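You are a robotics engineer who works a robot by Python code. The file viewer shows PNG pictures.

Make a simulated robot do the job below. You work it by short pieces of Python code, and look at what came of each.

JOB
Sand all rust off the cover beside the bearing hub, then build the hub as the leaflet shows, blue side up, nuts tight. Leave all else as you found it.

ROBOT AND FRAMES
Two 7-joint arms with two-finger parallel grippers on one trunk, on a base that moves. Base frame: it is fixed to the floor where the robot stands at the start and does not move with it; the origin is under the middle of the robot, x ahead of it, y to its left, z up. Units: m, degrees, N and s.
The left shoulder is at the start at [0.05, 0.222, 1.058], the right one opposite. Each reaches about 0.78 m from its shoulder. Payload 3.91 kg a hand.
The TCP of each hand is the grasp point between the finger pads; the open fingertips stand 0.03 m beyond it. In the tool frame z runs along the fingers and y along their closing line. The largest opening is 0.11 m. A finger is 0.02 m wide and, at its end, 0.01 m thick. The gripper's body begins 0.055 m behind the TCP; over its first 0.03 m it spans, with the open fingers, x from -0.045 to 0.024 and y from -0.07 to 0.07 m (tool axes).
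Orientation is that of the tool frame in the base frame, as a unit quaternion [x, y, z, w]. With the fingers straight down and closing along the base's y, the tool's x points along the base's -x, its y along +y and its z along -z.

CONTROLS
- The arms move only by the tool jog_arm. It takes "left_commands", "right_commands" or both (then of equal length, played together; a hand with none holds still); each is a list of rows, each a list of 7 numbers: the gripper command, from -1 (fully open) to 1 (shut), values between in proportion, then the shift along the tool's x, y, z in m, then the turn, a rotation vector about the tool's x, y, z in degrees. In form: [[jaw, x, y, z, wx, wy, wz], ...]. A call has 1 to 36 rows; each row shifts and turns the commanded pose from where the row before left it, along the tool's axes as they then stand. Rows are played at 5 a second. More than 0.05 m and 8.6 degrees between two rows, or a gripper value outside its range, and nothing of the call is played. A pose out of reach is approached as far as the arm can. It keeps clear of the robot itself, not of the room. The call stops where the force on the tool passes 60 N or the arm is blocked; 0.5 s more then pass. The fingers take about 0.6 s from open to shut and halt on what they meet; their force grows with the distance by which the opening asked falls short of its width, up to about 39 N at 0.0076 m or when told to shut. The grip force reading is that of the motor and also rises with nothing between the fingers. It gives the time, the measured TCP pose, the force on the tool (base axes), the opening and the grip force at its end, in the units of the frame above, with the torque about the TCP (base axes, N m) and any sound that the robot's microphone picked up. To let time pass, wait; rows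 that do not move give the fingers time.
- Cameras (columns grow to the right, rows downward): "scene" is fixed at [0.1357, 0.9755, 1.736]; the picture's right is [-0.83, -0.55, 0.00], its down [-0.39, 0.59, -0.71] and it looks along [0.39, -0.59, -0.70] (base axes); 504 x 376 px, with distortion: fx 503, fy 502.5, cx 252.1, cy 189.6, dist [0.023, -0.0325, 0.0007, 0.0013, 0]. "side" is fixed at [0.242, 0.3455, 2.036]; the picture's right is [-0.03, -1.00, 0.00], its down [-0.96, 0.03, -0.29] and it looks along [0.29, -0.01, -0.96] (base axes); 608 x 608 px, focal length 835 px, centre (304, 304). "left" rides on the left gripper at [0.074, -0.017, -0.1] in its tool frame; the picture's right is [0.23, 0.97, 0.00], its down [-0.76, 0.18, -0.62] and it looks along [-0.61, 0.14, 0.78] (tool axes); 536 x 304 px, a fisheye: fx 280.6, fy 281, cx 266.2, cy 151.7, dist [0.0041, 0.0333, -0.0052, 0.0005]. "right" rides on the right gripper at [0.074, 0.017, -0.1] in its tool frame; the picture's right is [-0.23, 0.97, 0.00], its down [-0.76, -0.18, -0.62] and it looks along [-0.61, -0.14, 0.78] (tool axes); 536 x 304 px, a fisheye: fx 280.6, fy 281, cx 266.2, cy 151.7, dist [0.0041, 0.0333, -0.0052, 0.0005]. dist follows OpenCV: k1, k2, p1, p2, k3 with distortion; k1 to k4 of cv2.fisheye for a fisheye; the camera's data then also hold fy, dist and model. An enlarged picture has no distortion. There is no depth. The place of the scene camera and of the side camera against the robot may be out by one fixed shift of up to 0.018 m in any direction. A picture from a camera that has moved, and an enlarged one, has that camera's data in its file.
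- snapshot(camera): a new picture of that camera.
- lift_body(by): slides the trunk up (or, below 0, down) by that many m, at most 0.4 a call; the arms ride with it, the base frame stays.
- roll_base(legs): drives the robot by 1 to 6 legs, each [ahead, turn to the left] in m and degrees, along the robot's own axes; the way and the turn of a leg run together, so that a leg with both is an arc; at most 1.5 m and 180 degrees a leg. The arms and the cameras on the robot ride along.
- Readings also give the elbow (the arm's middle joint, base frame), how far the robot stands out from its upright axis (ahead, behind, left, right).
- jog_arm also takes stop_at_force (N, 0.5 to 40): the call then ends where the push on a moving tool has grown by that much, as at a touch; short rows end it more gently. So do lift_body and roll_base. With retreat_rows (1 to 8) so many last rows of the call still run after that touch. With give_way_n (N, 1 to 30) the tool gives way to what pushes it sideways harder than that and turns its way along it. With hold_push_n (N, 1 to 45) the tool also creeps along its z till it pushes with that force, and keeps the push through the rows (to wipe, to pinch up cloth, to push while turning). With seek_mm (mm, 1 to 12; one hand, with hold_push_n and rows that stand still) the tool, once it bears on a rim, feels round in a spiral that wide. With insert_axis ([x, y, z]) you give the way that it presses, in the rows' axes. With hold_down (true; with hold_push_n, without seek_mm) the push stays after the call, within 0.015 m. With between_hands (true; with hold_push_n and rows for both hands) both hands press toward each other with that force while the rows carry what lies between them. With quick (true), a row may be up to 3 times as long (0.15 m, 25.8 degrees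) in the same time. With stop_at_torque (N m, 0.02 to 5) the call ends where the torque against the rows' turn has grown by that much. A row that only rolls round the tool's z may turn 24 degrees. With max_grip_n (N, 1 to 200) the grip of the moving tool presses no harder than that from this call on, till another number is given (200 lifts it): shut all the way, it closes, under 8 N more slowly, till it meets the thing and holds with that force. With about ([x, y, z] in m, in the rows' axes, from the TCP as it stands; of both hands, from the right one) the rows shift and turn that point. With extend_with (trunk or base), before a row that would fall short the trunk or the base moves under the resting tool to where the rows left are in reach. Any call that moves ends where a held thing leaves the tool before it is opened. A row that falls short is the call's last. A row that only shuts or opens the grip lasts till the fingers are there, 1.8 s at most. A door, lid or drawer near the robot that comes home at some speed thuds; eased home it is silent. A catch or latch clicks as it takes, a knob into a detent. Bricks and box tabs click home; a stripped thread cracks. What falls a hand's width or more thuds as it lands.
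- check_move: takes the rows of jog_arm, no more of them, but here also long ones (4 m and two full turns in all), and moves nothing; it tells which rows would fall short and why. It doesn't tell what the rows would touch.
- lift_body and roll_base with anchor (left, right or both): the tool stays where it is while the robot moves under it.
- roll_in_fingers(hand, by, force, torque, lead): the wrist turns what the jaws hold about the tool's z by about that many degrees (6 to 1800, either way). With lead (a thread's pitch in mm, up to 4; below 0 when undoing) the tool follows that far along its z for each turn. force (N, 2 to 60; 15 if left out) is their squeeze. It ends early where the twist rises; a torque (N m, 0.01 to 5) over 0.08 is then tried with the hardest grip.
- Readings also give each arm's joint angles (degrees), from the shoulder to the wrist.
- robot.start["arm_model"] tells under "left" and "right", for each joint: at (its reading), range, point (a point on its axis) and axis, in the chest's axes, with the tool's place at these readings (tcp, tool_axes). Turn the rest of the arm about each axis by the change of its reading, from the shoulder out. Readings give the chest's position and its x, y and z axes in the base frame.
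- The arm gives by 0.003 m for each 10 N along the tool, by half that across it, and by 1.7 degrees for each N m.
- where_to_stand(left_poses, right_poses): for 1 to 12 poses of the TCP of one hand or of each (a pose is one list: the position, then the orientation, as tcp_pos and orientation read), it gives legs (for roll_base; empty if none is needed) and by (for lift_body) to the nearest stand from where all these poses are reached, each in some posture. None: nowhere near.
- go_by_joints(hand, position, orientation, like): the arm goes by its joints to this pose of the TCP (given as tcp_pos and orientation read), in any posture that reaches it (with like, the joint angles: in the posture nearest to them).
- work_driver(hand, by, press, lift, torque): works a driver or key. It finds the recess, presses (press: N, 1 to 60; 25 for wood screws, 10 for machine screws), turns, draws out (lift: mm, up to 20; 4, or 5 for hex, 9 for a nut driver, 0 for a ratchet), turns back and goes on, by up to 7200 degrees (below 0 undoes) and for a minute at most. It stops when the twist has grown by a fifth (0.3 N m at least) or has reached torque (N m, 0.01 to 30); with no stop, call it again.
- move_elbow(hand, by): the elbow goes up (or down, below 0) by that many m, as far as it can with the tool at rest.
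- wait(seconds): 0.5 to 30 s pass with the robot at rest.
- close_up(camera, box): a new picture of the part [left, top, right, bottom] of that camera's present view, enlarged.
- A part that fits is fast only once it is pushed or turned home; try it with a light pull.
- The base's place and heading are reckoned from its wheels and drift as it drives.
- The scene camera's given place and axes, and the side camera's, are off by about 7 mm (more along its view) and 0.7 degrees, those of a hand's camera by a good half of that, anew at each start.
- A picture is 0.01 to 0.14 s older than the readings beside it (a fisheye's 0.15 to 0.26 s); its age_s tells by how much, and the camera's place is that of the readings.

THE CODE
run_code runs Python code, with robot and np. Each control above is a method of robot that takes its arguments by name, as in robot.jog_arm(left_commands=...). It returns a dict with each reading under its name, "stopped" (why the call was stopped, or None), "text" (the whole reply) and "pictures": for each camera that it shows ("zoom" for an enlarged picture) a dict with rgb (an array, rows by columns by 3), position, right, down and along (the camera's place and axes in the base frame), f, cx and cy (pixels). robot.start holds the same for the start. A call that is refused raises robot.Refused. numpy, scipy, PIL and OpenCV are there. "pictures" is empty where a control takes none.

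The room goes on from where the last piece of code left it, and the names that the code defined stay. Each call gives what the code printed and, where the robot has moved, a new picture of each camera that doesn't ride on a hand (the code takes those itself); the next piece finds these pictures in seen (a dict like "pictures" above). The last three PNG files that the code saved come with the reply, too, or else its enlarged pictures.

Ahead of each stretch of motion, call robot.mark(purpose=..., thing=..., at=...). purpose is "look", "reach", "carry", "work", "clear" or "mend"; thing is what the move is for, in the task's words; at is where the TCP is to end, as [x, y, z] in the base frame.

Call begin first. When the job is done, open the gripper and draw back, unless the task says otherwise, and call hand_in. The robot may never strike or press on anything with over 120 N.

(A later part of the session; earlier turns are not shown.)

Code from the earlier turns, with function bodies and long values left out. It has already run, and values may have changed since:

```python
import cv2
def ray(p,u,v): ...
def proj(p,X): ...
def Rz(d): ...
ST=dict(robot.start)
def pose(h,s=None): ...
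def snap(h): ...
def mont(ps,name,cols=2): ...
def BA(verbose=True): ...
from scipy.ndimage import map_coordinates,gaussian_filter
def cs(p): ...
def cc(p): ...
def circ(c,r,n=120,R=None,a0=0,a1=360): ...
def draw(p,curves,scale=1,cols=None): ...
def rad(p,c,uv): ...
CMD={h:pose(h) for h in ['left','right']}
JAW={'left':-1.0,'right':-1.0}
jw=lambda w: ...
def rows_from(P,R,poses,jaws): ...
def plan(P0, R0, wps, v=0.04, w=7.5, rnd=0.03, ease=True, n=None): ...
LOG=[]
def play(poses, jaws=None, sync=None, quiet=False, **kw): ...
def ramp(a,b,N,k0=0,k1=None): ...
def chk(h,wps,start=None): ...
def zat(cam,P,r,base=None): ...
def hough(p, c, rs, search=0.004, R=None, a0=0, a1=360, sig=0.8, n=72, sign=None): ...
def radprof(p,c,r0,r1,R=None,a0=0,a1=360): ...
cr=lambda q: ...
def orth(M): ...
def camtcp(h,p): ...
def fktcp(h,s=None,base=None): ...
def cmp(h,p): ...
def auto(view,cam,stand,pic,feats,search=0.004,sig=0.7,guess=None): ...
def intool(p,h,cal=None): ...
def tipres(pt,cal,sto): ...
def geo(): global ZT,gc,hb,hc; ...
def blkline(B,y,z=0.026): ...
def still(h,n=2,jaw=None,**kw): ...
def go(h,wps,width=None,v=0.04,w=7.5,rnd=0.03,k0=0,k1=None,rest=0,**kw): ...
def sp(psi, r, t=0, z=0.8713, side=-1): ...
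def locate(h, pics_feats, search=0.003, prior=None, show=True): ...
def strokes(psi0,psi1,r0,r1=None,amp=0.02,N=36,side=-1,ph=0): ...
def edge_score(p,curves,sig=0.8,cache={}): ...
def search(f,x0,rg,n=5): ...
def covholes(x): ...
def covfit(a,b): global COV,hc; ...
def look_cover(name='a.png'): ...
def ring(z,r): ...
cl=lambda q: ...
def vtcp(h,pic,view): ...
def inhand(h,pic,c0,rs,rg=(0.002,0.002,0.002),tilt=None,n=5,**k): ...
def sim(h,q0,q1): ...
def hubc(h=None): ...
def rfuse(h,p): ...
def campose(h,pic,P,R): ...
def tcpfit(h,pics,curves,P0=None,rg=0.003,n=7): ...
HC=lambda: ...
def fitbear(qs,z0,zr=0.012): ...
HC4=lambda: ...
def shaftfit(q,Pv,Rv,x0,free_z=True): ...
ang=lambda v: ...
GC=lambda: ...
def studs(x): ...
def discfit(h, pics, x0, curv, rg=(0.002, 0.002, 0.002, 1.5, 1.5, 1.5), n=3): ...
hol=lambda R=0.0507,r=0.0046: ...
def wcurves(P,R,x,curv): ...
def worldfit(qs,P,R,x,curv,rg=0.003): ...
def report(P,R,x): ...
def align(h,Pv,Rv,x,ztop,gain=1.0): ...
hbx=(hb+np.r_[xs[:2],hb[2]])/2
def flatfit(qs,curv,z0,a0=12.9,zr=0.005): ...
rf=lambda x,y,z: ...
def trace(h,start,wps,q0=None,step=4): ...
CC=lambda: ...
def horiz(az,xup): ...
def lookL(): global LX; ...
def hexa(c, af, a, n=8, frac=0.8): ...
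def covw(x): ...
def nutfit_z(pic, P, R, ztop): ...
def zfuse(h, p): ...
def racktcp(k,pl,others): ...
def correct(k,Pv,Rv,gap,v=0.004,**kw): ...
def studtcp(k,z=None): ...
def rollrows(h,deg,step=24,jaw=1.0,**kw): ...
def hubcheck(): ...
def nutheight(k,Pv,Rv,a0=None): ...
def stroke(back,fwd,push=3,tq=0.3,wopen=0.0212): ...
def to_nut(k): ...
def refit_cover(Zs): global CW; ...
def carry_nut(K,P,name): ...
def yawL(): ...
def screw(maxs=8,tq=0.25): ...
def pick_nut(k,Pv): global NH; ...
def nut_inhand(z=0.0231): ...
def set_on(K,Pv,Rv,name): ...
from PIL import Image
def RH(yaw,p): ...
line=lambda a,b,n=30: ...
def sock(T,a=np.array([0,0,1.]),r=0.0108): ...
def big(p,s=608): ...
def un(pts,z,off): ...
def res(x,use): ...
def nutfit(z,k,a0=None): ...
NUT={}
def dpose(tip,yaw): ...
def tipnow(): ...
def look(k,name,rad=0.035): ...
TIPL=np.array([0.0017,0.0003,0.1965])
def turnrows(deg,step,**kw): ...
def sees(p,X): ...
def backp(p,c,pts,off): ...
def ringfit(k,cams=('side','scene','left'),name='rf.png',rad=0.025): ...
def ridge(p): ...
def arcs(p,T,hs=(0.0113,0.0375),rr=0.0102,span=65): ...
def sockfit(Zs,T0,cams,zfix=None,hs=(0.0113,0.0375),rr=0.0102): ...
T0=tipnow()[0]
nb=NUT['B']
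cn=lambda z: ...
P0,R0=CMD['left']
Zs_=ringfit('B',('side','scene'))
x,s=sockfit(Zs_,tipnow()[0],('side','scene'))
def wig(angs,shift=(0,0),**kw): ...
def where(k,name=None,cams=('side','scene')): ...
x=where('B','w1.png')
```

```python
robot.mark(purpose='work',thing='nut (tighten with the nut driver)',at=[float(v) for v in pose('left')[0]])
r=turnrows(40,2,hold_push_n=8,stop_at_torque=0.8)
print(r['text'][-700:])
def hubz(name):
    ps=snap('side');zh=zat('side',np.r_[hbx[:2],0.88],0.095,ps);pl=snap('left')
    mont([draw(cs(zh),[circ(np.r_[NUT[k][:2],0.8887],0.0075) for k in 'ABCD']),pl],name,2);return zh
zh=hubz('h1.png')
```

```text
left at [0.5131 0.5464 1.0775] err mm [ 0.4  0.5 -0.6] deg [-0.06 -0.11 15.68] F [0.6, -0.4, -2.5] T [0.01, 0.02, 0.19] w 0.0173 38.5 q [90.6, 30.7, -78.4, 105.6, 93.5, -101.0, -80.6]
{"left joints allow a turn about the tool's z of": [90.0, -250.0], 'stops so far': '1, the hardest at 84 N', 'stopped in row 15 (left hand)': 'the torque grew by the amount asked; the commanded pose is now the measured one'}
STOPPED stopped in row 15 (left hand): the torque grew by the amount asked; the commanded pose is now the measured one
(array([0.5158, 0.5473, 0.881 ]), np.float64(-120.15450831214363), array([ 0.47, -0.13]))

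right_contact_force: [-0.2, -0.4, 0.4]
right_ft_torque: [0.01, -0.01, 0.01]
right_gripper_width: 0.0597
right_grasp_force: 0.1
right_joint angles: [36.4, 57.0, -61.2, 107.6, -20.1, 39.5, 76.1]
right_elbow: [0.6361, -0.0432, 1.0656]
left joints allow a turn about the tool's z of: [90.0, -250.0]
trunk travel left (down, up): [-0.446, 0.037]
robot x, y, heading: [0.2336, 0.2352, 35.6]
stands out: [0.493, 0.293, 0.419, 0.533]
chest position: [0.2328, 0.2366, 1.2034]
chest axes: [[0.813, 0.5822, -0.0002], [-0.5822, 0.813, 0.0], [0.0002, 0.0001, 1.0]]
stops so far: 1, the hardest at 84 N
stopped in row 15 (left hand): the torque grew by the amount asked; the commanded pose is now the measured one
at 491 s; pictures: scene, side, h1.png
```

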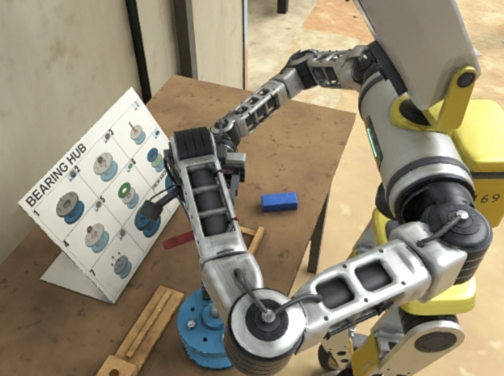

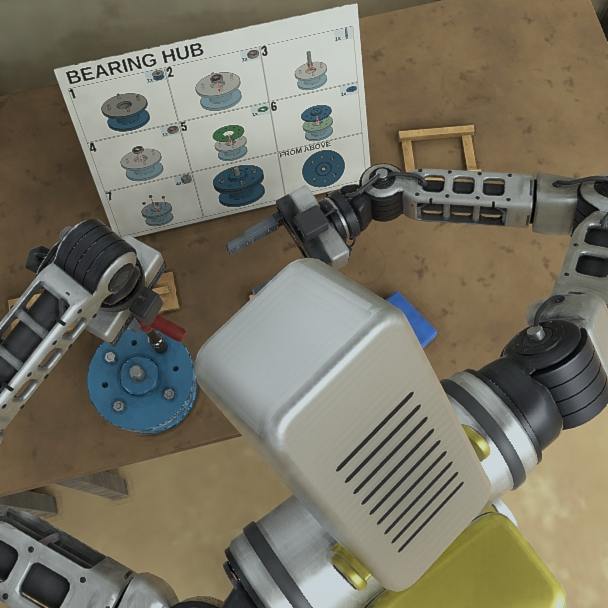

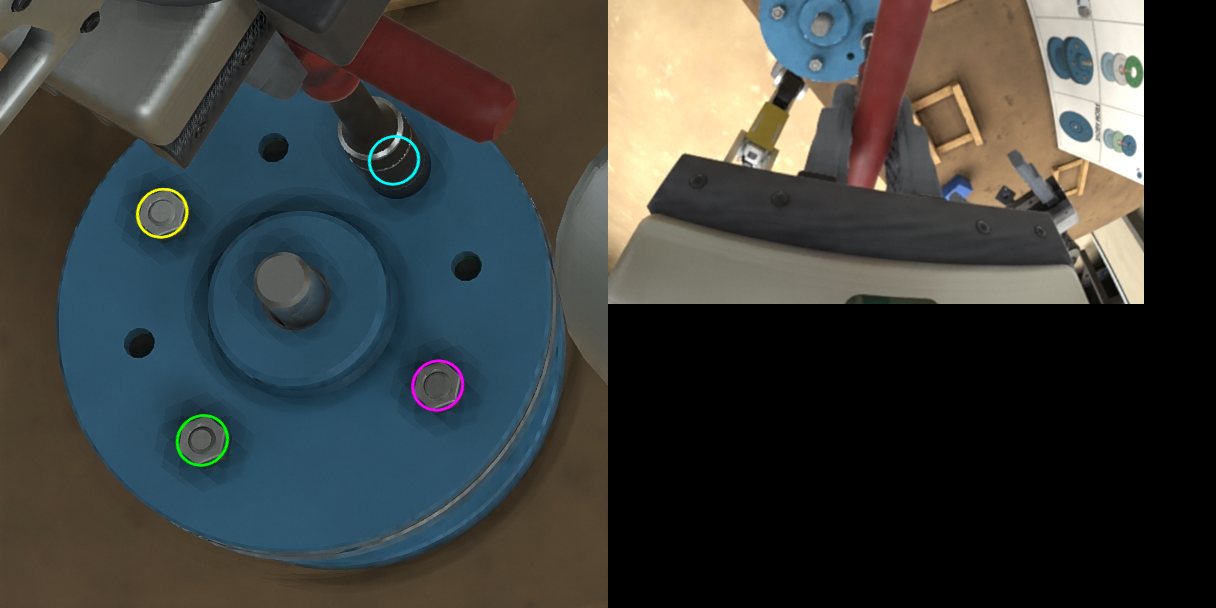

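```python
def tz(r): return r['left_ft_torque'][2]
CURVE=[]
for i in range(5):
    P,R=CMD['left'];T=P+R@TIPL
    ps_=[(T-R@Rz(a)@TIPL,R@Rz(a)) for a in (2,4,6)]
    r=play({'left':ps_},quiet=True,hold_push_n=8)
    print(i,'yaw',round(tipnow()[1],1),'cmd',round(np.degrees(np.arctan2(-CMD['left'][1][1,0],-CMD['left'][1][0,0])),1),'T',r['left_ft_torque'],'F',r['left_contact_force'],'w',r['left_gripper_width'],[k for k in r if 'sound' in k or 'heard' in k])
    if r['stopped'] or tz(r)>1.45 or r['left_gripper_width']>0.0195: break
zh=hubz('h2.png')
```

```text
{"left joints allow a turn about the tool's z of": [80.0, -260.0], 'stops so far': '1, the hardest at 84 N'}
0 yaw -124.7 cmd -126.2 T [0.0, 0.13, 0.84] F [2.1, -0.1, 7.0] w 0.0176 []
{"left joints allow a turn about the tool's z of": [80.0, -260.0], 'stops so far': '1, the hardest at 84 N'}
1 yaw -130.6 cmd -132.2 T [0.01, 0.03, 0.92] F [2.1, -1.1, 4.3] w 0.0179 []
{"left joints allow a turn about the tool's z of": [70.0, -270.0], 'stops so far': '1, the hardest at 84 N'}
2 yaw -136.3 cmd -138.2 T [0.03, 0.04, 1.06] F [5.5, -2.8, 4.7] w 0.0189 []
{"left joints allow a turn about the tool's z of": [60.0, -280.0], 'stops so far': '1, the hardest at 84 N'}
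3 yaw -141.9 cmd -144.2 T [-0.05, 0.01, 1.12] F [4.4, -0.2, 4.5] w 0.0201 []
at 495 s; pictures: scene, side, h2.png
```

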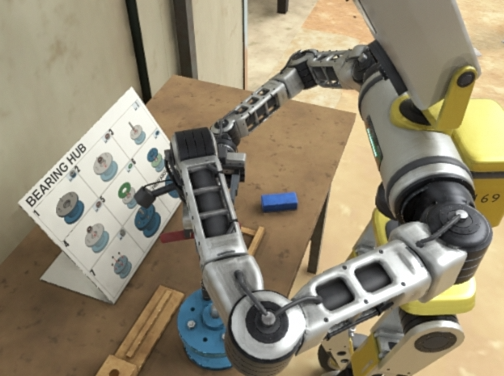

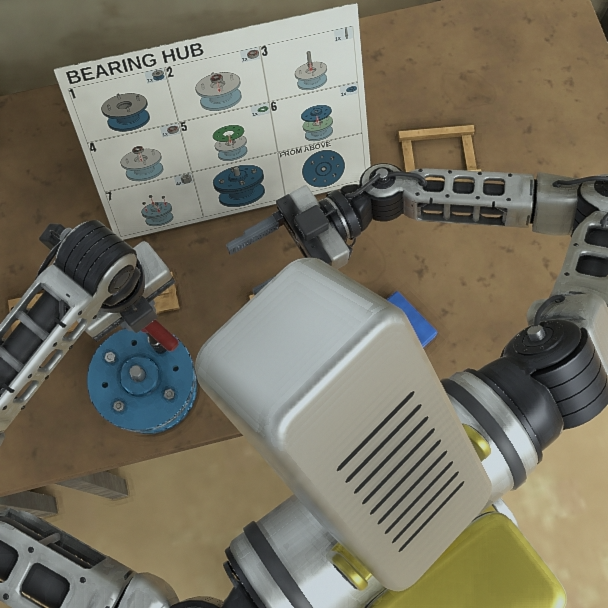

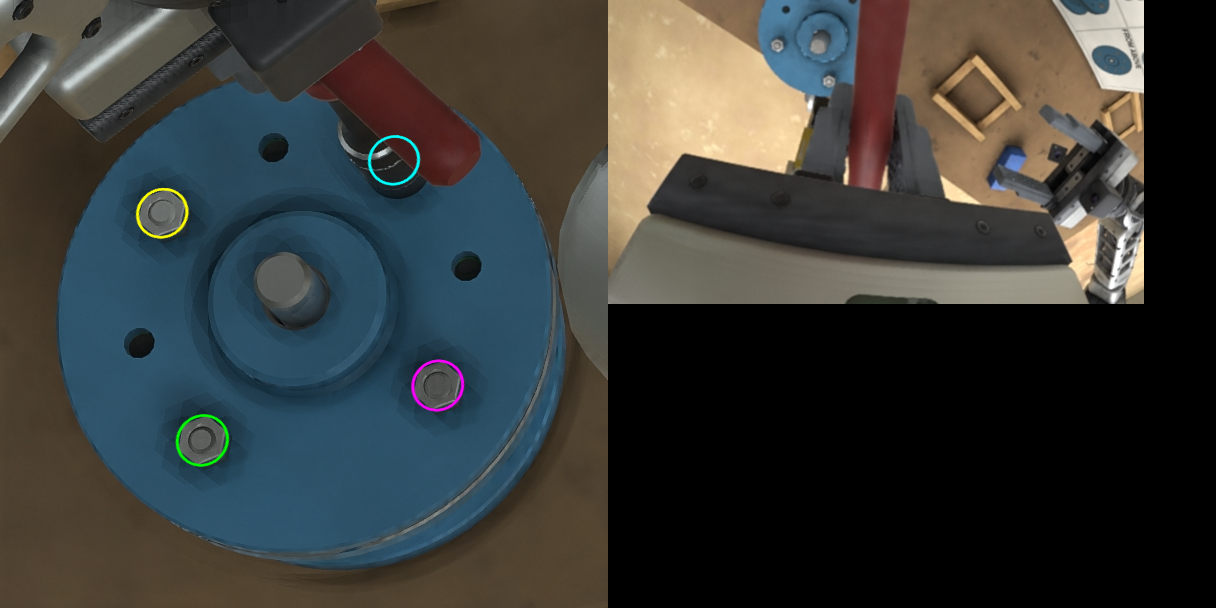

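```python
def barang(p=None):
    # angle of the T bar in the left tool frame, from the left camera
    p=p or snap('left');q=cl(p);im=np.asarray(p['rgb'],float);m=(im[...,0]>1.45*im[...,1])&(im[...,0]>1.35*im[...,2])&(im[...,2]>0.85*im[...,1])
    P,R=np.array(ST['left_tcp_pos']),pose('left')[1];pts=[]
    for v in range(5,80,5):
        u=np.where(m[v,220:360])[0]+220
        if len(u)<20: continue
        o,d1=ray(q,u.min(),v);o,d2=ray(q,u.max(),v);d=d1+d2;o=R.T@(o-P);d=R.T@d;X=o+d*(-0.003-o[2])/d[2];pts.append(X[:2])
    pts=np.array(pts);k=np.polyfit(pts[:,0],pts[:,1],1);return round(np.degrees(np.arctan(k[0])),1),round(k[1]*1000,1)
print(barang())
for i in range(6):
    P,R=CMD['left'];T=P+R@TIPL
    ps_=[(T-R@Rz(a)@TIPL,R@Rz(a)) for a in (2,4,6)]
    r=play({'left':ps_},quiet=True,hold_push_n=6)
    print(i,'yaw',round(tipnow()[1],1),'z',r['left_tcp_pos'][2],'T',r['left_ft_torque'],'F',r['left_contact_force'],'w',r['left_gripper_width'],barang())
    if r['stopped'] or tz(r)>1.5 or r['left_gripper_width']>0.027 or np.hypot(*r['left_contact_force'][:2])>12: break
zh=hubz('h3.png')
```

```text
(np.float64(-7.6), np.float64(-0.4))
{"left joints allow a turn about the tool's z of": [60.0, -280.0], 'stops so far': '1, the hardest at 84 N'}
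0 yaw -148.2 z 1.0785 T [-0.08, 0.06, 1.15] F [2.0, -0.4, 4.7] w 0.0207 (np.float64(-9.9), np.float64(-1.7))
{"left joints allow a turn about the tool's z of": [50.0, -290.0], 'stops so far': '1, the hardest at 84 N'}
1 yaw -154.1 z 1.0783 T [-0.1, 0.05, 1.24] F [3.2, -5.5, 3.9] w 0.022 (np.float64(-13.7), np.float64(-1.2))
{"left joints allow a turn about the tool's z of": [40.0, -290.0], 'stops so far': '1, the hardest at 84 N'}
2 yaw -160.1 z 1.0779 T [-0.08, 0.01, 1.31] F [1.2, -4.6, 2.1] w 0.0228 (np.float64(-14.6), np.float64(-1.6))
{"left joints allow a turn about the tool's z of": [40.0, -300.0], 'stops so far': '1, the hardest at 84 N'}
3 yaw -166.2 z 1.0778 T [0.08, -0.04, 1.12] F [0.4, -9.3, 1.9] w 0.0241 (np.float64(-16.8), np.float64(-2.2))
{"left joints allow a turn about the tool's z of": [30.0, -310.0], 'stops so far': '1, the hardest at 84 N'}
4 yaw -172.0 z 1.0778 T [-0.14, 0.07, 1.32] F [0.3, -6.0, 2.0] w 0.0249 (np.float64(-18.8), np.float64(-2.9))
{"left joints allow a turn about the tool's z of": [30.0, -310.0], 'stops so far': '1, the hardest at 84 N'}
5 yaw -178.5 z 1.0778 T [-0.01, 0.01, 1.17] F [-7.9, -6.6, 4.1] w 0.0256 (np.float64(-19.1), np.float64(-2.4))
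at 501 s; pictures: scene, side, h3.png
```

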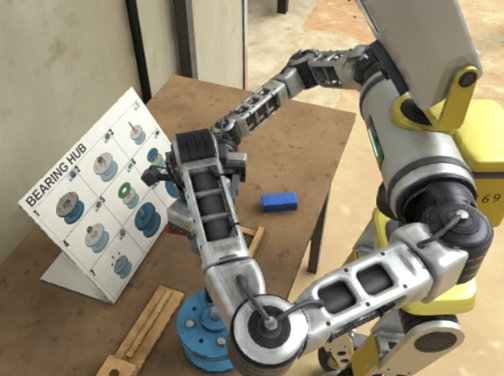

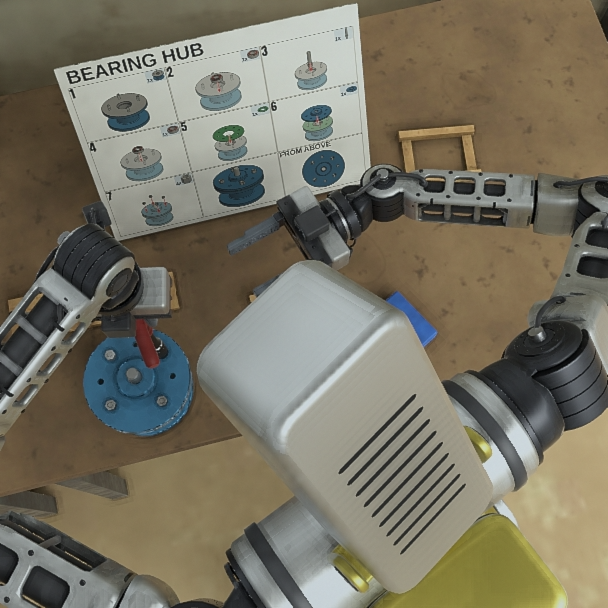

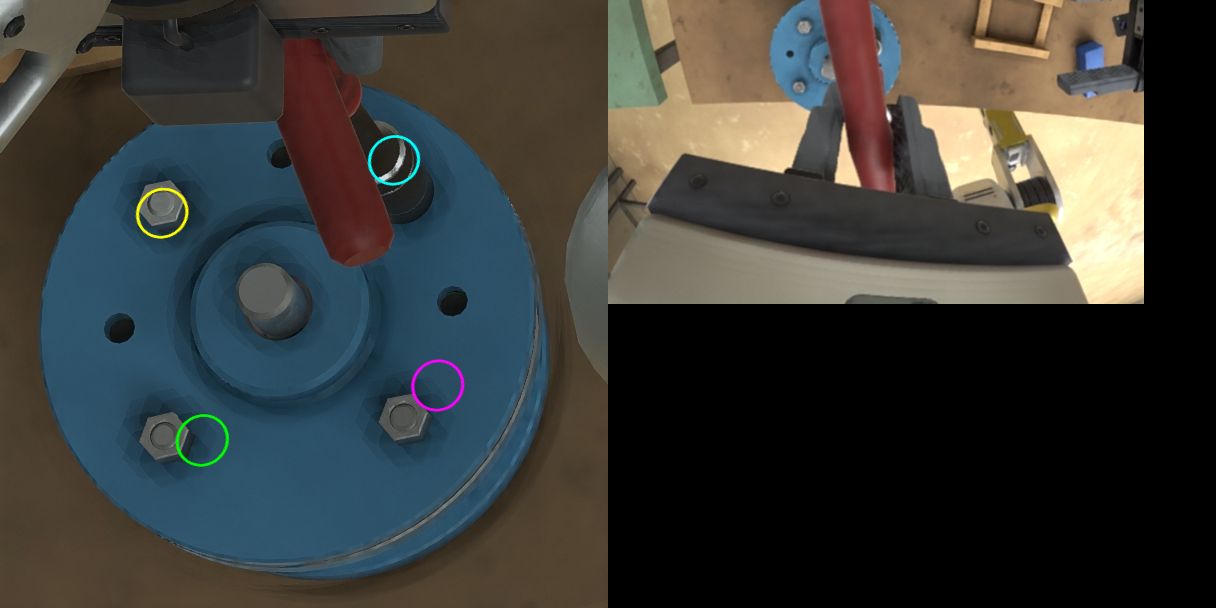

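```python
NUT0={k:v.copy() for k,v in NUT.items()};HB0=np.mean([NUT0[k][:2] for k in 'ABCD'],0)
def hubfit(keys,x0,name=None):
    ps=snap('side');c0=HB0+x0[:2]
    pos=lambda x,k:HB0+x[:2]+Rz(x[2])[:2,:2]@(NUT0[k][:2]-HB0)
    zh=cs(zat('side',np.r_[c0,0.885],0.07,ps))
    f=lambda x:edge_score(zh,sum([hexa(np.r_[pos(x,k),0.8885],0.013,NUT0[k][2]+PH[k]+x[2]+30) for k in keys],[]),1.0)
    x,s=search(f,x0,[0.002,0.002,2],7)
    for k in 'ABCD': NUT[k]=np.r_[pos(x,k),NUT0[k][2]+PH[k]+x[2],0.0075]
    if name: mont([big(draw(zh,sum([hexa(np.r_[NUT[k][:2],0.8885],0.013,NUT[k][2]+30) for k in 'ABCD'],[]),2,[(255,255,0)]),1000)],name,1)
    print('hub shift mm',np.round(x[:2]*1000,1),'turn',round(x[2],2),'score',round(s,2));return x
PH={k:0. for k in 'ABCD'}
HX=hubfit('ACD',np.array([-0.0035,0.0055,-8.5]),'h4.png')
print({k:np.round(v,4) for k,v in NUT.items()});print(tipnow())
hc=HB0+HX[:2];azc=np.degrees(np.arctan2(*((NUT['B'][:2]+NUT['C'][:2])/2-hc)[::-1]));print('az',azc)
CP=np.r_[hc+0.064*np.array([np.cos(np.radians(azc)),np.sin(np.radians(azc))]),0.8787]
RP=RH(108-360,55);PRS=CP-RP@np.array([0.008,0,0.032]);print(CP,PRS)
wp=[(np.array([0.555,0.43,0.98]),RH(114-360,70)),(PRS+[0,0,0.02],RP),(PRS,RP)]
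trace('right',CMD['right'],wp,step=3);chk('right',wp)
```

```text
hub shift mm [-3.2  5.3] turn -8.91 score 5.43
{'A': array([  0.5028,   0.6176, -17.9883,   0.0075]), 'B': array([  0.5076,   0.5461, -14.9359,   0.0075]), 'C': array([  0.4361,   0.5412, -18.5538,   0.0075]), 'D': array([  0.4312,   0.6128, -17.1293,   0.0075])}
(array([0.5134, 0.5464, 0.8813]), np.float64(-178.5076150040972), array([ 0.69, -0.45]))
az -86.08253795453597
[0.4738 0.5156 0.8787] [0.4805 0.495  0.9036]
   [0.591 0.406 1.004] [ 39.  57. -65. 110. -24.  34.  80.] 0.0 [ 0.64 -0.04  1.07]
   [0.566 0.423 0.987] [ 55.  57. -84. 117. -41.  18.  99.] 0.0001 [ 0.66 -0.02  1.1 ]
   [0.532 0.45  0.963] [  87.   44. -122.  120.  -52.   -6.  124.] 0.0 [0.7  0.06 1.18]
   [0.493 0.484 0.933] [  99.   20. -137.  119.  -31.  -24.  122.] 0.0 [0.69 0.17 1.23]
   [0.48  0.495 0.904] [  96.   14. -138.  115.  -26.  -27.  120.] 0.0 [0.68 0.21 1.22]
every row is in reach
at 501 s; pictures: scene, side, h4.png
```

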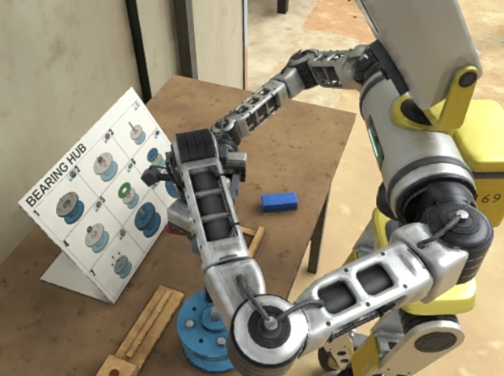

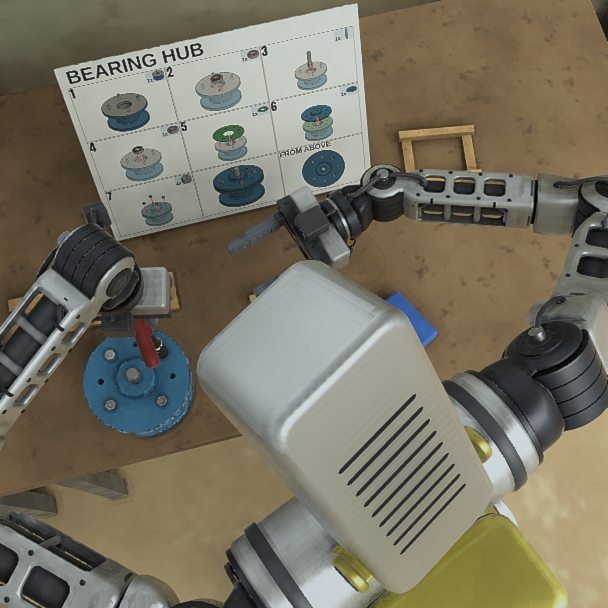

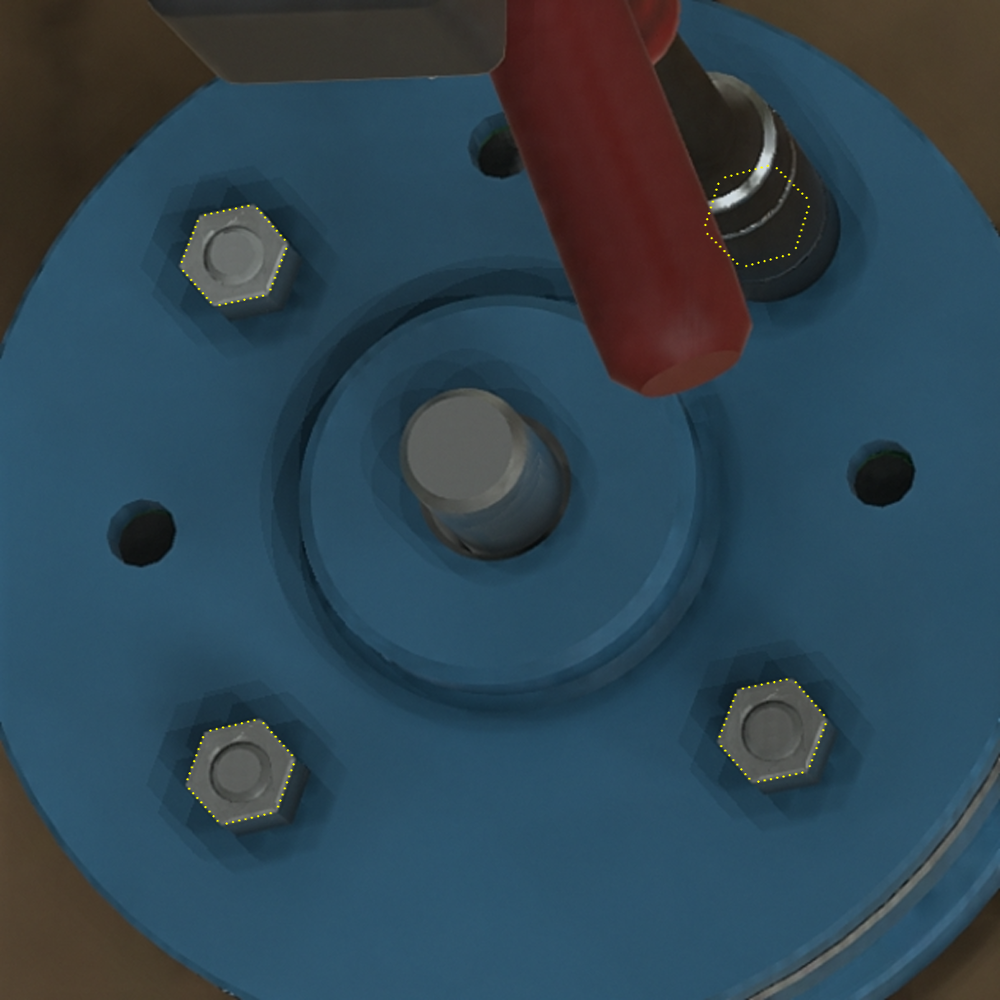

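```python
robot.mark(purpose='reach',thing='bearing hub (hold it steady)',at=[float(v) for v in PRS])
pr_=plan(*CMD['right'],[wp[0],(PRS+[0,0,0.012],RP)],0.03,6,0.03)
Pl0,Rl0=CMD['left'];pl_=plan(Pl0,Rl0,[(Pl0+[-0.0065,-0.001,0.001],Rl0)],0.002,5)
r=play({'right':pr_+[pr_[-1]]*2,'left':pl_},{'right':ramp(JAW['right'],jw(0.004),len(pr_),2,len(pr_))})
pr=snap('right');zr=zat('right',np.r_[hc,0.89],0.10,pr);mont([pr,zr],'rp1.png')
```

```text
right at [0.4789 0.491  0.9141] err mm [-1.6 -4.  -1.5] deg [-0.38  0.12  0.16] F [0.3, 0.1, -0.3] T [-0.01, 0.01, 0.01] w 0.0033 0.0 q [97.9, 14.6, -138.2, 117.4, -24.4, -27.1, 119.6]
left at [0.5079 0.5476 1.0765] err mm [ 1.9  0.6 -2. ] deg [-0.22 -0.22  1.19] F [4.8, -4.5, 0.7] T [0.02, 0.0, 0.93] w 0.0255 38.7 q [88.4, 31.8, -75.9, 107.5, 92.4, -102.1, -138.9]
{'left_mean force': [4.12, -5.01, 0.34], 'right_mean force': [-0.22, 0.32, 0.26], "left joints allow a turn about the tool's z of": [30.0, -310.0], "right joints allow a turn about the tool's z of": [210.0, -310.0], 'stops so far': '1, the hardest at 84 N'}
at 503 s; pictures: scene, side, rp1.png
```

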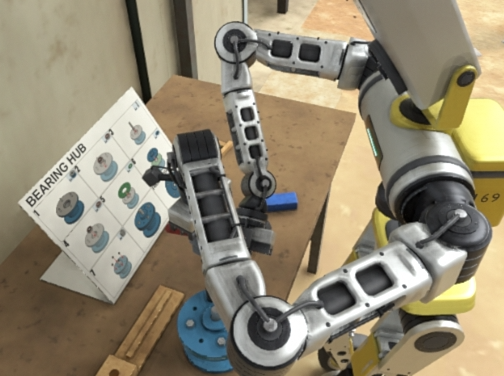

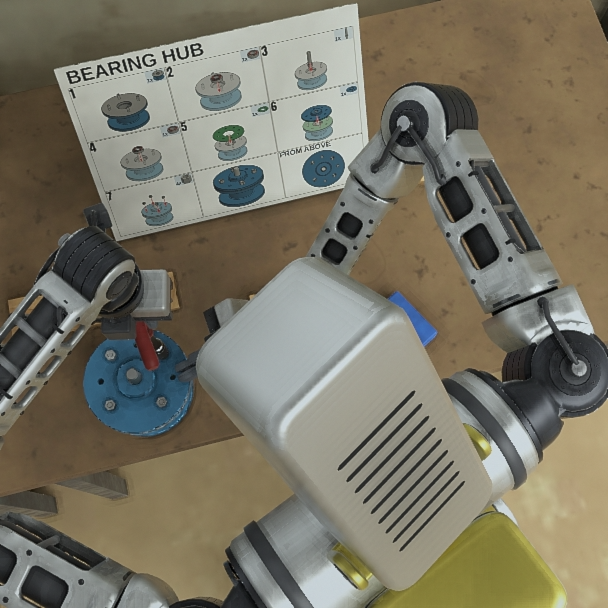

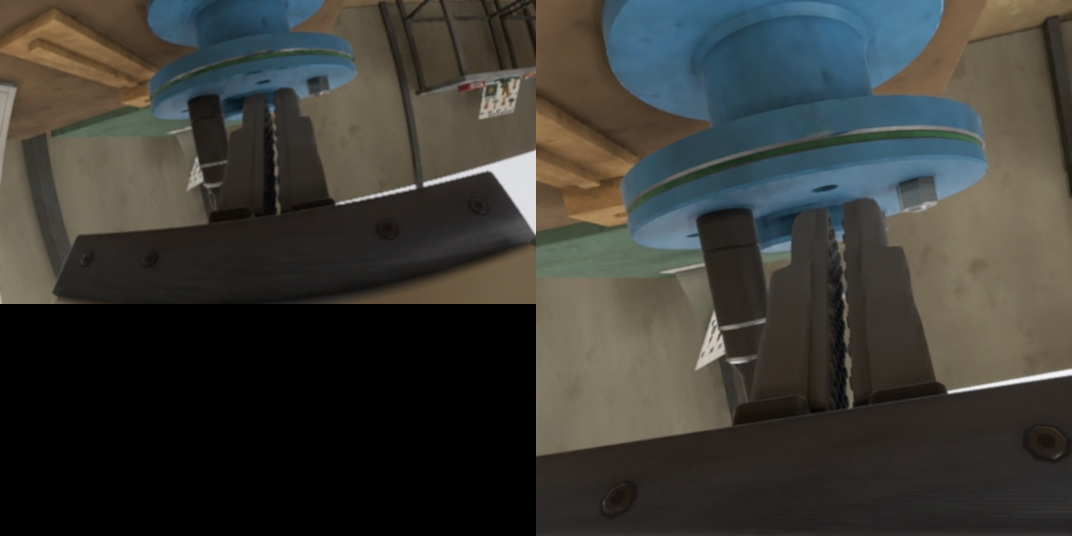

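```python
robot.mark(purpose='work',thing='bearing hub (hold it steady)',at=[float(v) for v in PRS])
P0,R0=CMD['right']
r=go('right',[(P0+[0.001,0.005,-0.006],R0),(P0+[0.001,0.005,-0.0145],R0)],v=0.003,rnd=0.002,rest=2)
print(r['right_mean force'])
if r['right_mean force'][2]<15:
    dz=min(0.005,(20-r['right_mean force'][2])/4000)
    r=go('right',[(CMD['right'][0]-[0,0,dz],R0)],v=0.002,rest=2)
pr=snap('right');zr=zat('right',np.r_[hc,0.89],0.10,pr);mont([pr,zr],'rp2.png')
```

```text
right at [0.4797 0.4995 0.9057] err mm [-1.8 -0.5  4.6] deg [0.56 0.19 0.31] F [-0.5, -0.1, 11.7] T [0.2, 0.07, -0.04] w 0.0033 0.1 q [94.2, 16.1, -135.5, 115.3, -23.1, -25.8, 114.8]
{'left_mean force': [0.77, -1.71, 1.65], 'right_mean force': [-0.18, 0.38, 12.44], "right joints allow a turn about the tool's z of": [210.0, -310.0], 'stops so far': '1, the hardest at 84 N'}
[-0.18, 0.38, 12.44]
right at [0.4795 0.4996 0.9056] err mm [-2.  -0.4  6.4] deg [0.83 0.12 0.34] F [0.4, 0.0, 15.9] T [0.29, 0.14, 0.03] w 0.0033 0.0 q [93.9, 16.3, -135.3, 115.2, -23.5, -25.9, 114.7]
{'left_mean force': [1.17, -1.72, 2.19], 'right_mean force': [-0.35, -0.42, 16.33], "right joints allow a turn about the tool's z of": [210.0, -310.0], 'stops so far': '1, the hardest at 84 N'}
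at 506 s; pictures: scene, side, rp2.png
```

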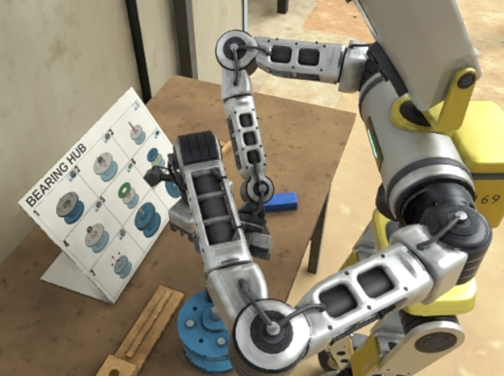

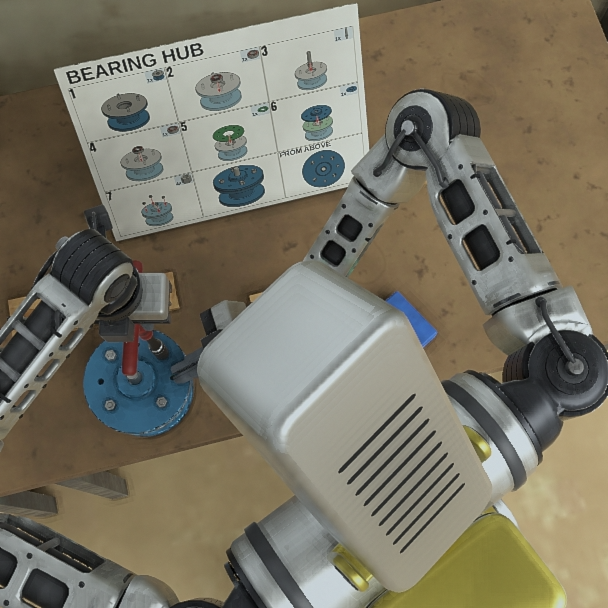

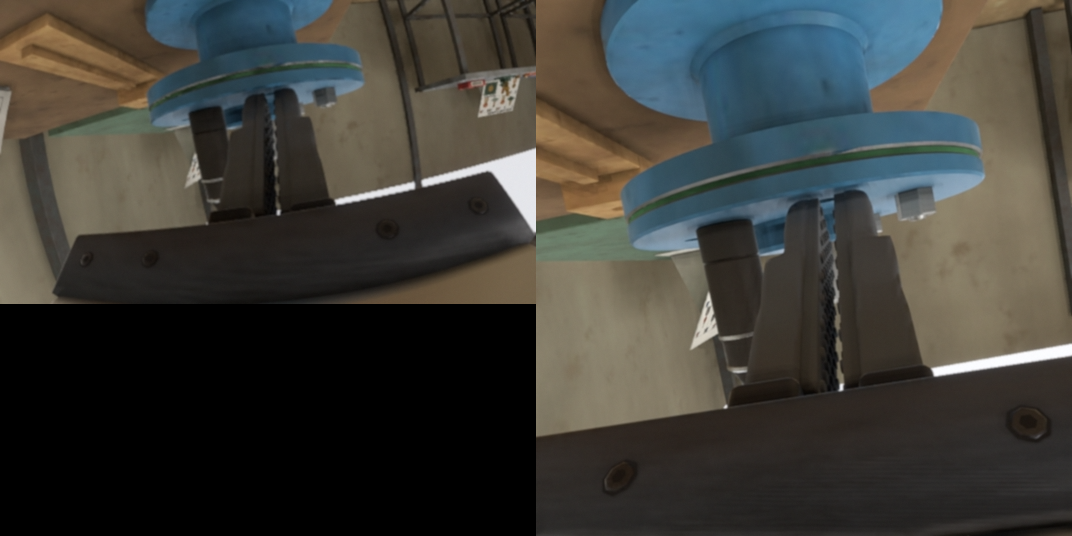

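```python
for t in LOG[-3:]:
    print([l for l in t.split('\n') if l.startswith(('time','left_ft','left_grip','left_cont','left_grasp','left_tcp','left_ori')) or 'sound' in l or 'hear' in l or 'crack' in l]);print()
print([ (i,l) for i,t in enumerate(LOG) for l in t.split('\n') if any(w in l for w in ('sound','heard','crack','click','thud','microphone'))])
print(barang(),tipnow())
zh=hubz('h5.png')
```

```text
['time: 503.2', 'left_tcp_pos: [0.5079, 0.5476, 1.0765]', 'left_orientation: [1.0, 0.009, 0.006, 0.003]', 'left_contact_force: [4.8, -4.5, 0.7]', 'left_ft_torque: [0.02, 0.0, 0.93]', 'left_gripper_width: 0.0255', 'left_grasp_force: 38.7']

['time: 505.3', 'left_tcp_pos: [0.5051, 0.5476, 1.077]', 'left_orientation: [1.0, -0.005, 0.009, 0.007]', 'left_contact_force: [1.4, -1.9, 1.4]', 'left_ft_torque: [-0.27, -0.16, 0.12]', 'left_gripper_width: 0.0171', 'left_grasp_force: 39.2']

['time: 506.0', 'left_tcp_pos: [0.5049, 0.5475, 1.077]', 'left_orientation: [1.0, -0.003, 0.01, 0.007]', 'left_contact_force: [1.7, -1.7, 2.5]', 'left_ft_torque: [-0.31, -0.25, 0.05]', 'left_gripper_width: 0.0171', 'left_grasp_force: 38.7']

[]
(np.float64(2.3), np.float64(-2.2)) (array([0.5105, 0.5444, 0.8806]), np.float64(179.6642304294721), array([ 1.14, -0.81]))
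at 506 s; pictures: h5.png
```

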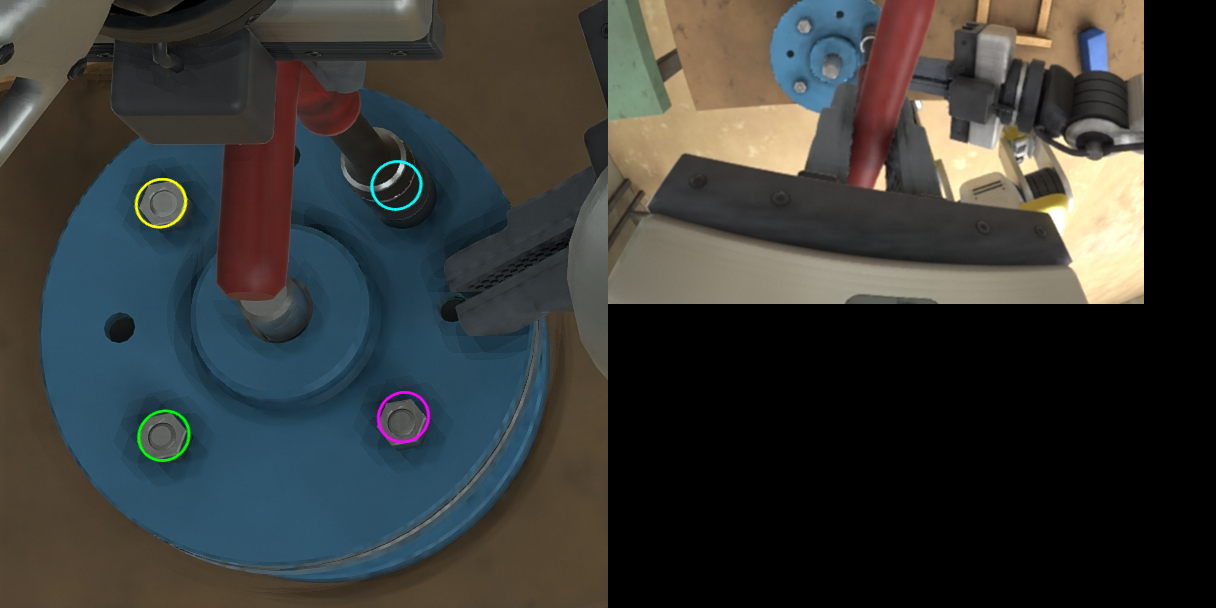

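```python
print(LOG[-2]);print('-----')
ks=set()
for t in LOG:
    for l in t.split('\n'): ks.add(l.split(':')[0][:60])
print(ks)
print(robot.start.get('text','')[:1500])
```

```text
time: 505.3
left_tcp_pos: [0.5051, 0.5476, 1.077]
left_orientation: [1.0, -0.005, 0.009, 0.007]
left_contact_force: [1.4, -1.9, 1.4]
left_mean force: [0.77, -1.71, 1.65]
left_ft_torque: [-0.27, -0.16, 0.12]
left_gripper_width: 0.0171
left_grasp_force: 39.2
left_joint angles: [88.5, 32.3, -75.5, 107.6, 92.9, -102.2, -140.6]
left_elbow: [0.2753, 0.7151, 1.1991]
right_tcp_pos: [0.4797, 0.4995, 0.9057]
right_orientation: [0.717, -0.518, -0.378, -0.273]
right_contact_force: [-0.5, -0.1, 11.7]
right_mean force: [-0.18, 0.38, 12.44]
right_ft_torque: [0.2, 0.07, -0.04]
right_gripper_width: 0.0033
right_grasp_force: 0.1
right_joint angles: [94.2, 16.1, -135.5, 115.3, -23.1, -25.8, 114.8]
right_elbow: [0.68, 0.2009, 1.2082]
right joints allow a turn about the tool's z of: [210.0, -310.0]
trunk travel left (down, up): [-0.446, 0.037]
robot x, y, heading: [0.2337, 0.2352, 35.6]
stands out: [0.496, 0.293, 0.428, 0.358]
chest position: [0.2334, 0.2365, 1.2012]
chest axes: [[0.813, 0.5822, 0.0009], [-0.5822, 0.813, 0.0005], [-0.0005, -0.0009, 1.0]]
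stops so far: 1, the hardest at 84 N
-----
{'left_elbow', 'left_joint angles', 'left_tcp_pos', 'stands out', 'time', 'stopped in row 10 (left hand)', 'right_joint angles', 'right_mean force', 'right_grasp_force', "right joints allow a turn about the tool's z of", 'trunk travel left (down, up)', "left joints allow a turn about the tool's z of", 'left_gripper_width', 'stopped in row 4 (left hand)', 'right_gripper_width', 'left_grasp_force', 'right_contact_force', 'left_ft_torque', 'stopped in row 6 (right hand)', 'right_tcp_pos', 'stopped in row 15 (left hand)', 'right_orientation', 'chest position', 'stopped in row 2 (right hand)', 'right_elbow', 'chest axes', 'the left tool went since the first touch', 'robot x, y, heading', 'right_ft_torque', 'stopped in row 5 (left hand)', 'left_orientation', 'left_mean force', 'left_contact_force', 'stops so far'}
time: 0.0
left_tcp_pos: [0.391, 0.3266, 1.0176]
left_orientation: [0.0, 1.0, -0.001, 0.0]
left_contact_force: [-0.8, -0.3, 0.0]
left_ft_torque: [-0.02, 0.07, -0.01]
left_gripper_width: 0.1101
left_grasp_force: 0.1
left_joint angles: [-21.9, 125.9, 30.7, 105.4, 122.9, -85.2, 30.4]
left_elbow: [0.1349, 0.4586, 1.2213]
right_tcp_pos: [0.4026, -0.0255, 1.0228]
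right_orientation: [0.0, 1.0, 0.001, 0.001]
right_contact_force: [-0.9, 0.5, -0.1]
right_ft_torque: [-0.01, 0.0, 0.04]
right_gripper_width: 0.1099
right_grasp_force: 0.1
right_joint angles: [110.1, 18.3, -85.5, 92.9, -70.2, 99.4, -103.0]
right_elbow: [0.3208, -0.2987, 1.1582]
trunk travel left (down, up): [-0.3, 0.182]
robot x, y, heading: [-0.0015, -0.0027, -0.0]
stands out: [0.448, 0.293, 0.532, 0.354]
chest position: [0.0012, 0.0007, 1.0568]
chest axes: [[1.0, 0.0, 0.0], [0.0, 1.0, 0.0], [0.0, 0.0, 1.0]]
at 506 s; pictures: none, as the robot has not moved
```

```python
robot.mark(purpose='work',thing='nut (tighten with the nut driver)',at=[float(v) for v in pose('left')[0]])
def step(angs,shift=(0,0),push=6,**kw):
    P,R=CMD['left'];T=P+R@TIPL;n=len(angs)
    ps_=[(T+np.r_[shift,0]*(i+1)/n-R@Rz(a)@TIPL,R@Rz(a)) for i,a in enumerate(angs)]
    import io,contextlib
    with contextlib.redirect_stdout(io.StringIO()): r=play({'left':ps_},quiet=True,hold_push_n=push,**kw)
    ex=[l for l in r['text'].split('\n') if l.split(':')[0][:60] not in ks]
    print('yaw',round(tipnow()[1],1),'z',r['left_tcp_pos'][2],'T',r['left_ft_torque'],'F',r['left_contact_force'],'w',r['left_gripper_width'],'bar',[float(v) for v in barang()],'R',r['right_contact_force'],r['stopped'] or '',ex or '')
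    return r
for i in range(6):
    r=step((2,4),shift=(0,-0.0007) if i==0 else (0,0))
    if r['stopped'] or tz(r)>0.95: break
zh=hubz('h6.png')
```

```text
yaw 176.3 z 1.0782 T [-0.21, -0.16, 0.35] F [2.8, -2.1, 2.0] w 0.0172 bar [1.6, -2.6] R [-0.1, 0.0, 15.9]  
yaw 172.3 z 1.0782 T [-0.3, -0.1, 0.35] F [3.2, -1.2, 4.5] w 0.0171 bar [1.1, -3.2] R [-0.1, 0.4, 15.8]  
yaw 168.1 z 1.0782 T [-0.35, -0.09, 0.36] F [3.0, -3.1, 3.6] w 0.0172 bar [1.1, -3.2] R [-0.3, 0.3, 15.6]  
yaw 164.4 z 1.078 T [-0.3, -0.12, 0.44] F [2.6, -3.8, 1.8] w 0.0172 bar [0.8, -1.3] R [1.5, -0.4, 16.5]  
yaw 160.6 z 1.078 T [-0.3, -0.14, 0.41] F [3.3, -4.5, 3.9] w 0.0172 bar [1.1, -2.4] R [-0.4, -0.3, 16.1]  
yaw 156.2 z 1.078 T [-0.32, -0.09, 0.31] F [2.6, -3.7, 4.0] w 0.0172 bar [0.7, -1.7] R [-0.3, -0.2, 15.4]
at 511 s; pictures: scene, side, h6.png
```

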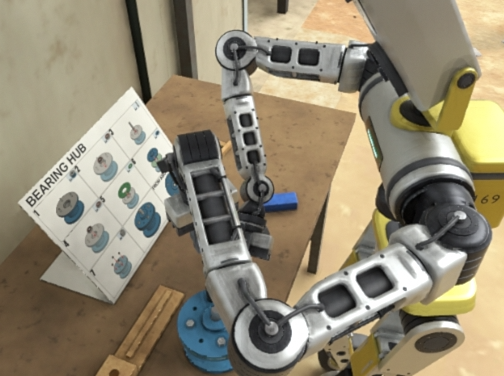

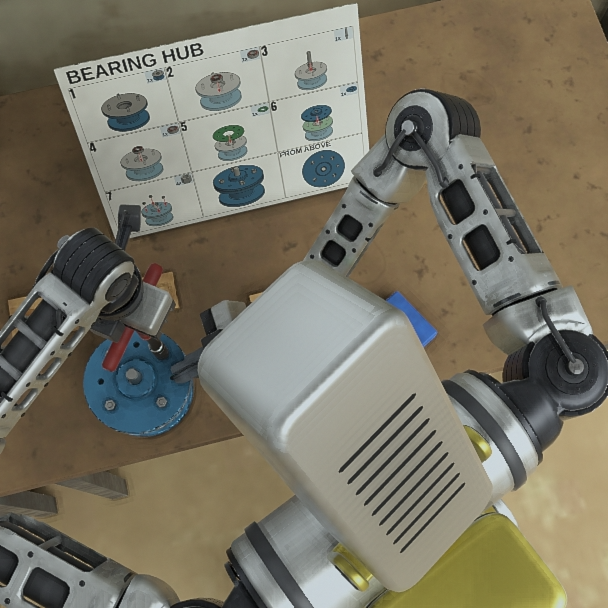

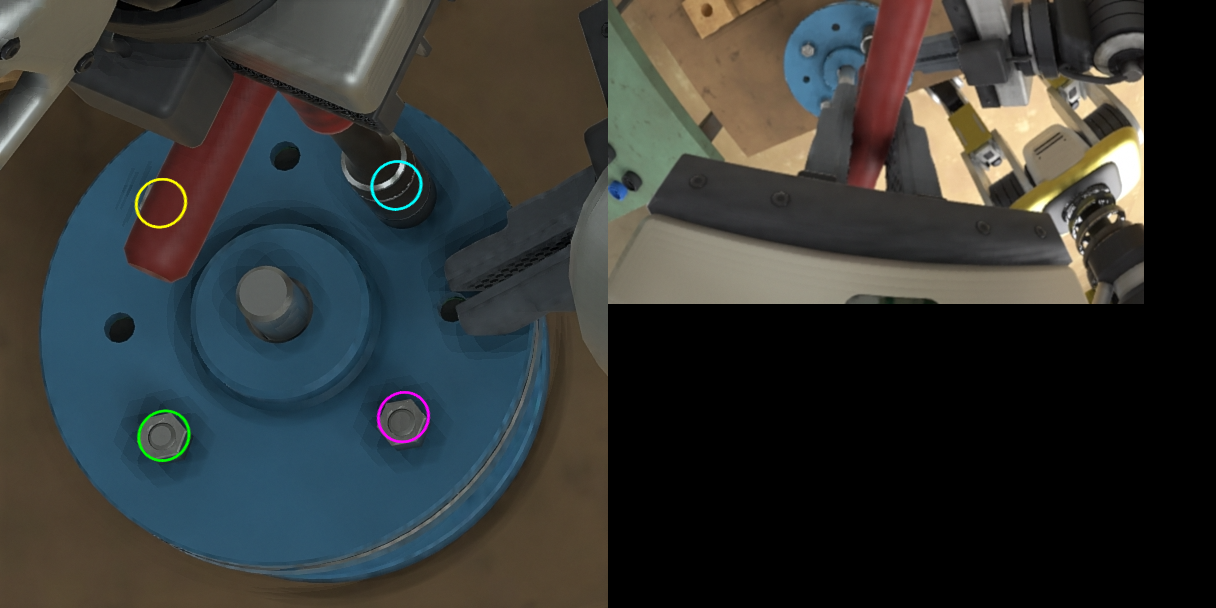

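```python
pr=snap('right')
zs1=[zat('right',np.r_[NUT['C'][:2],0.882],0.022,pr),zat('right',np.r_[NUT['B'][:2],0.884],0.025,pr),zat('right',np.r_[hc+0.075*np.array([np.cos(np.radians(-60)),np.sin(np.radians(-60))]),0.873],0.025,pr),zat('right',np.r_[hc+0.075*np.array([np.cos(np.radians(-125)),np.sin(np.radians(-125))]),0.873],0.025,pr)]
mont([np.asarray(z['rgb'])[::-1,::-1] for z in zs1],'cl1.png',2)
ps=snap('side')
mont([zat('side',np.r_[NUT[k][:2],0.888],0.02,ps) for k in 'ABCD'],'cl2.png',2)
a=np.array(Image.open('rp1.png'))[:,536:];b=np.array(Image.open('rp2.png'))[:,536:]
mont([cv2.resize(x[60:300,60:480][::-1,::-1],None,fx=3,fy=3,interpolation=cv2.INTER_CUBIC) for x in (a,b)],'cl3.png',1)
```

```text
at 511 s; pictures: cl1.png, cl2.png, cl3.png
```

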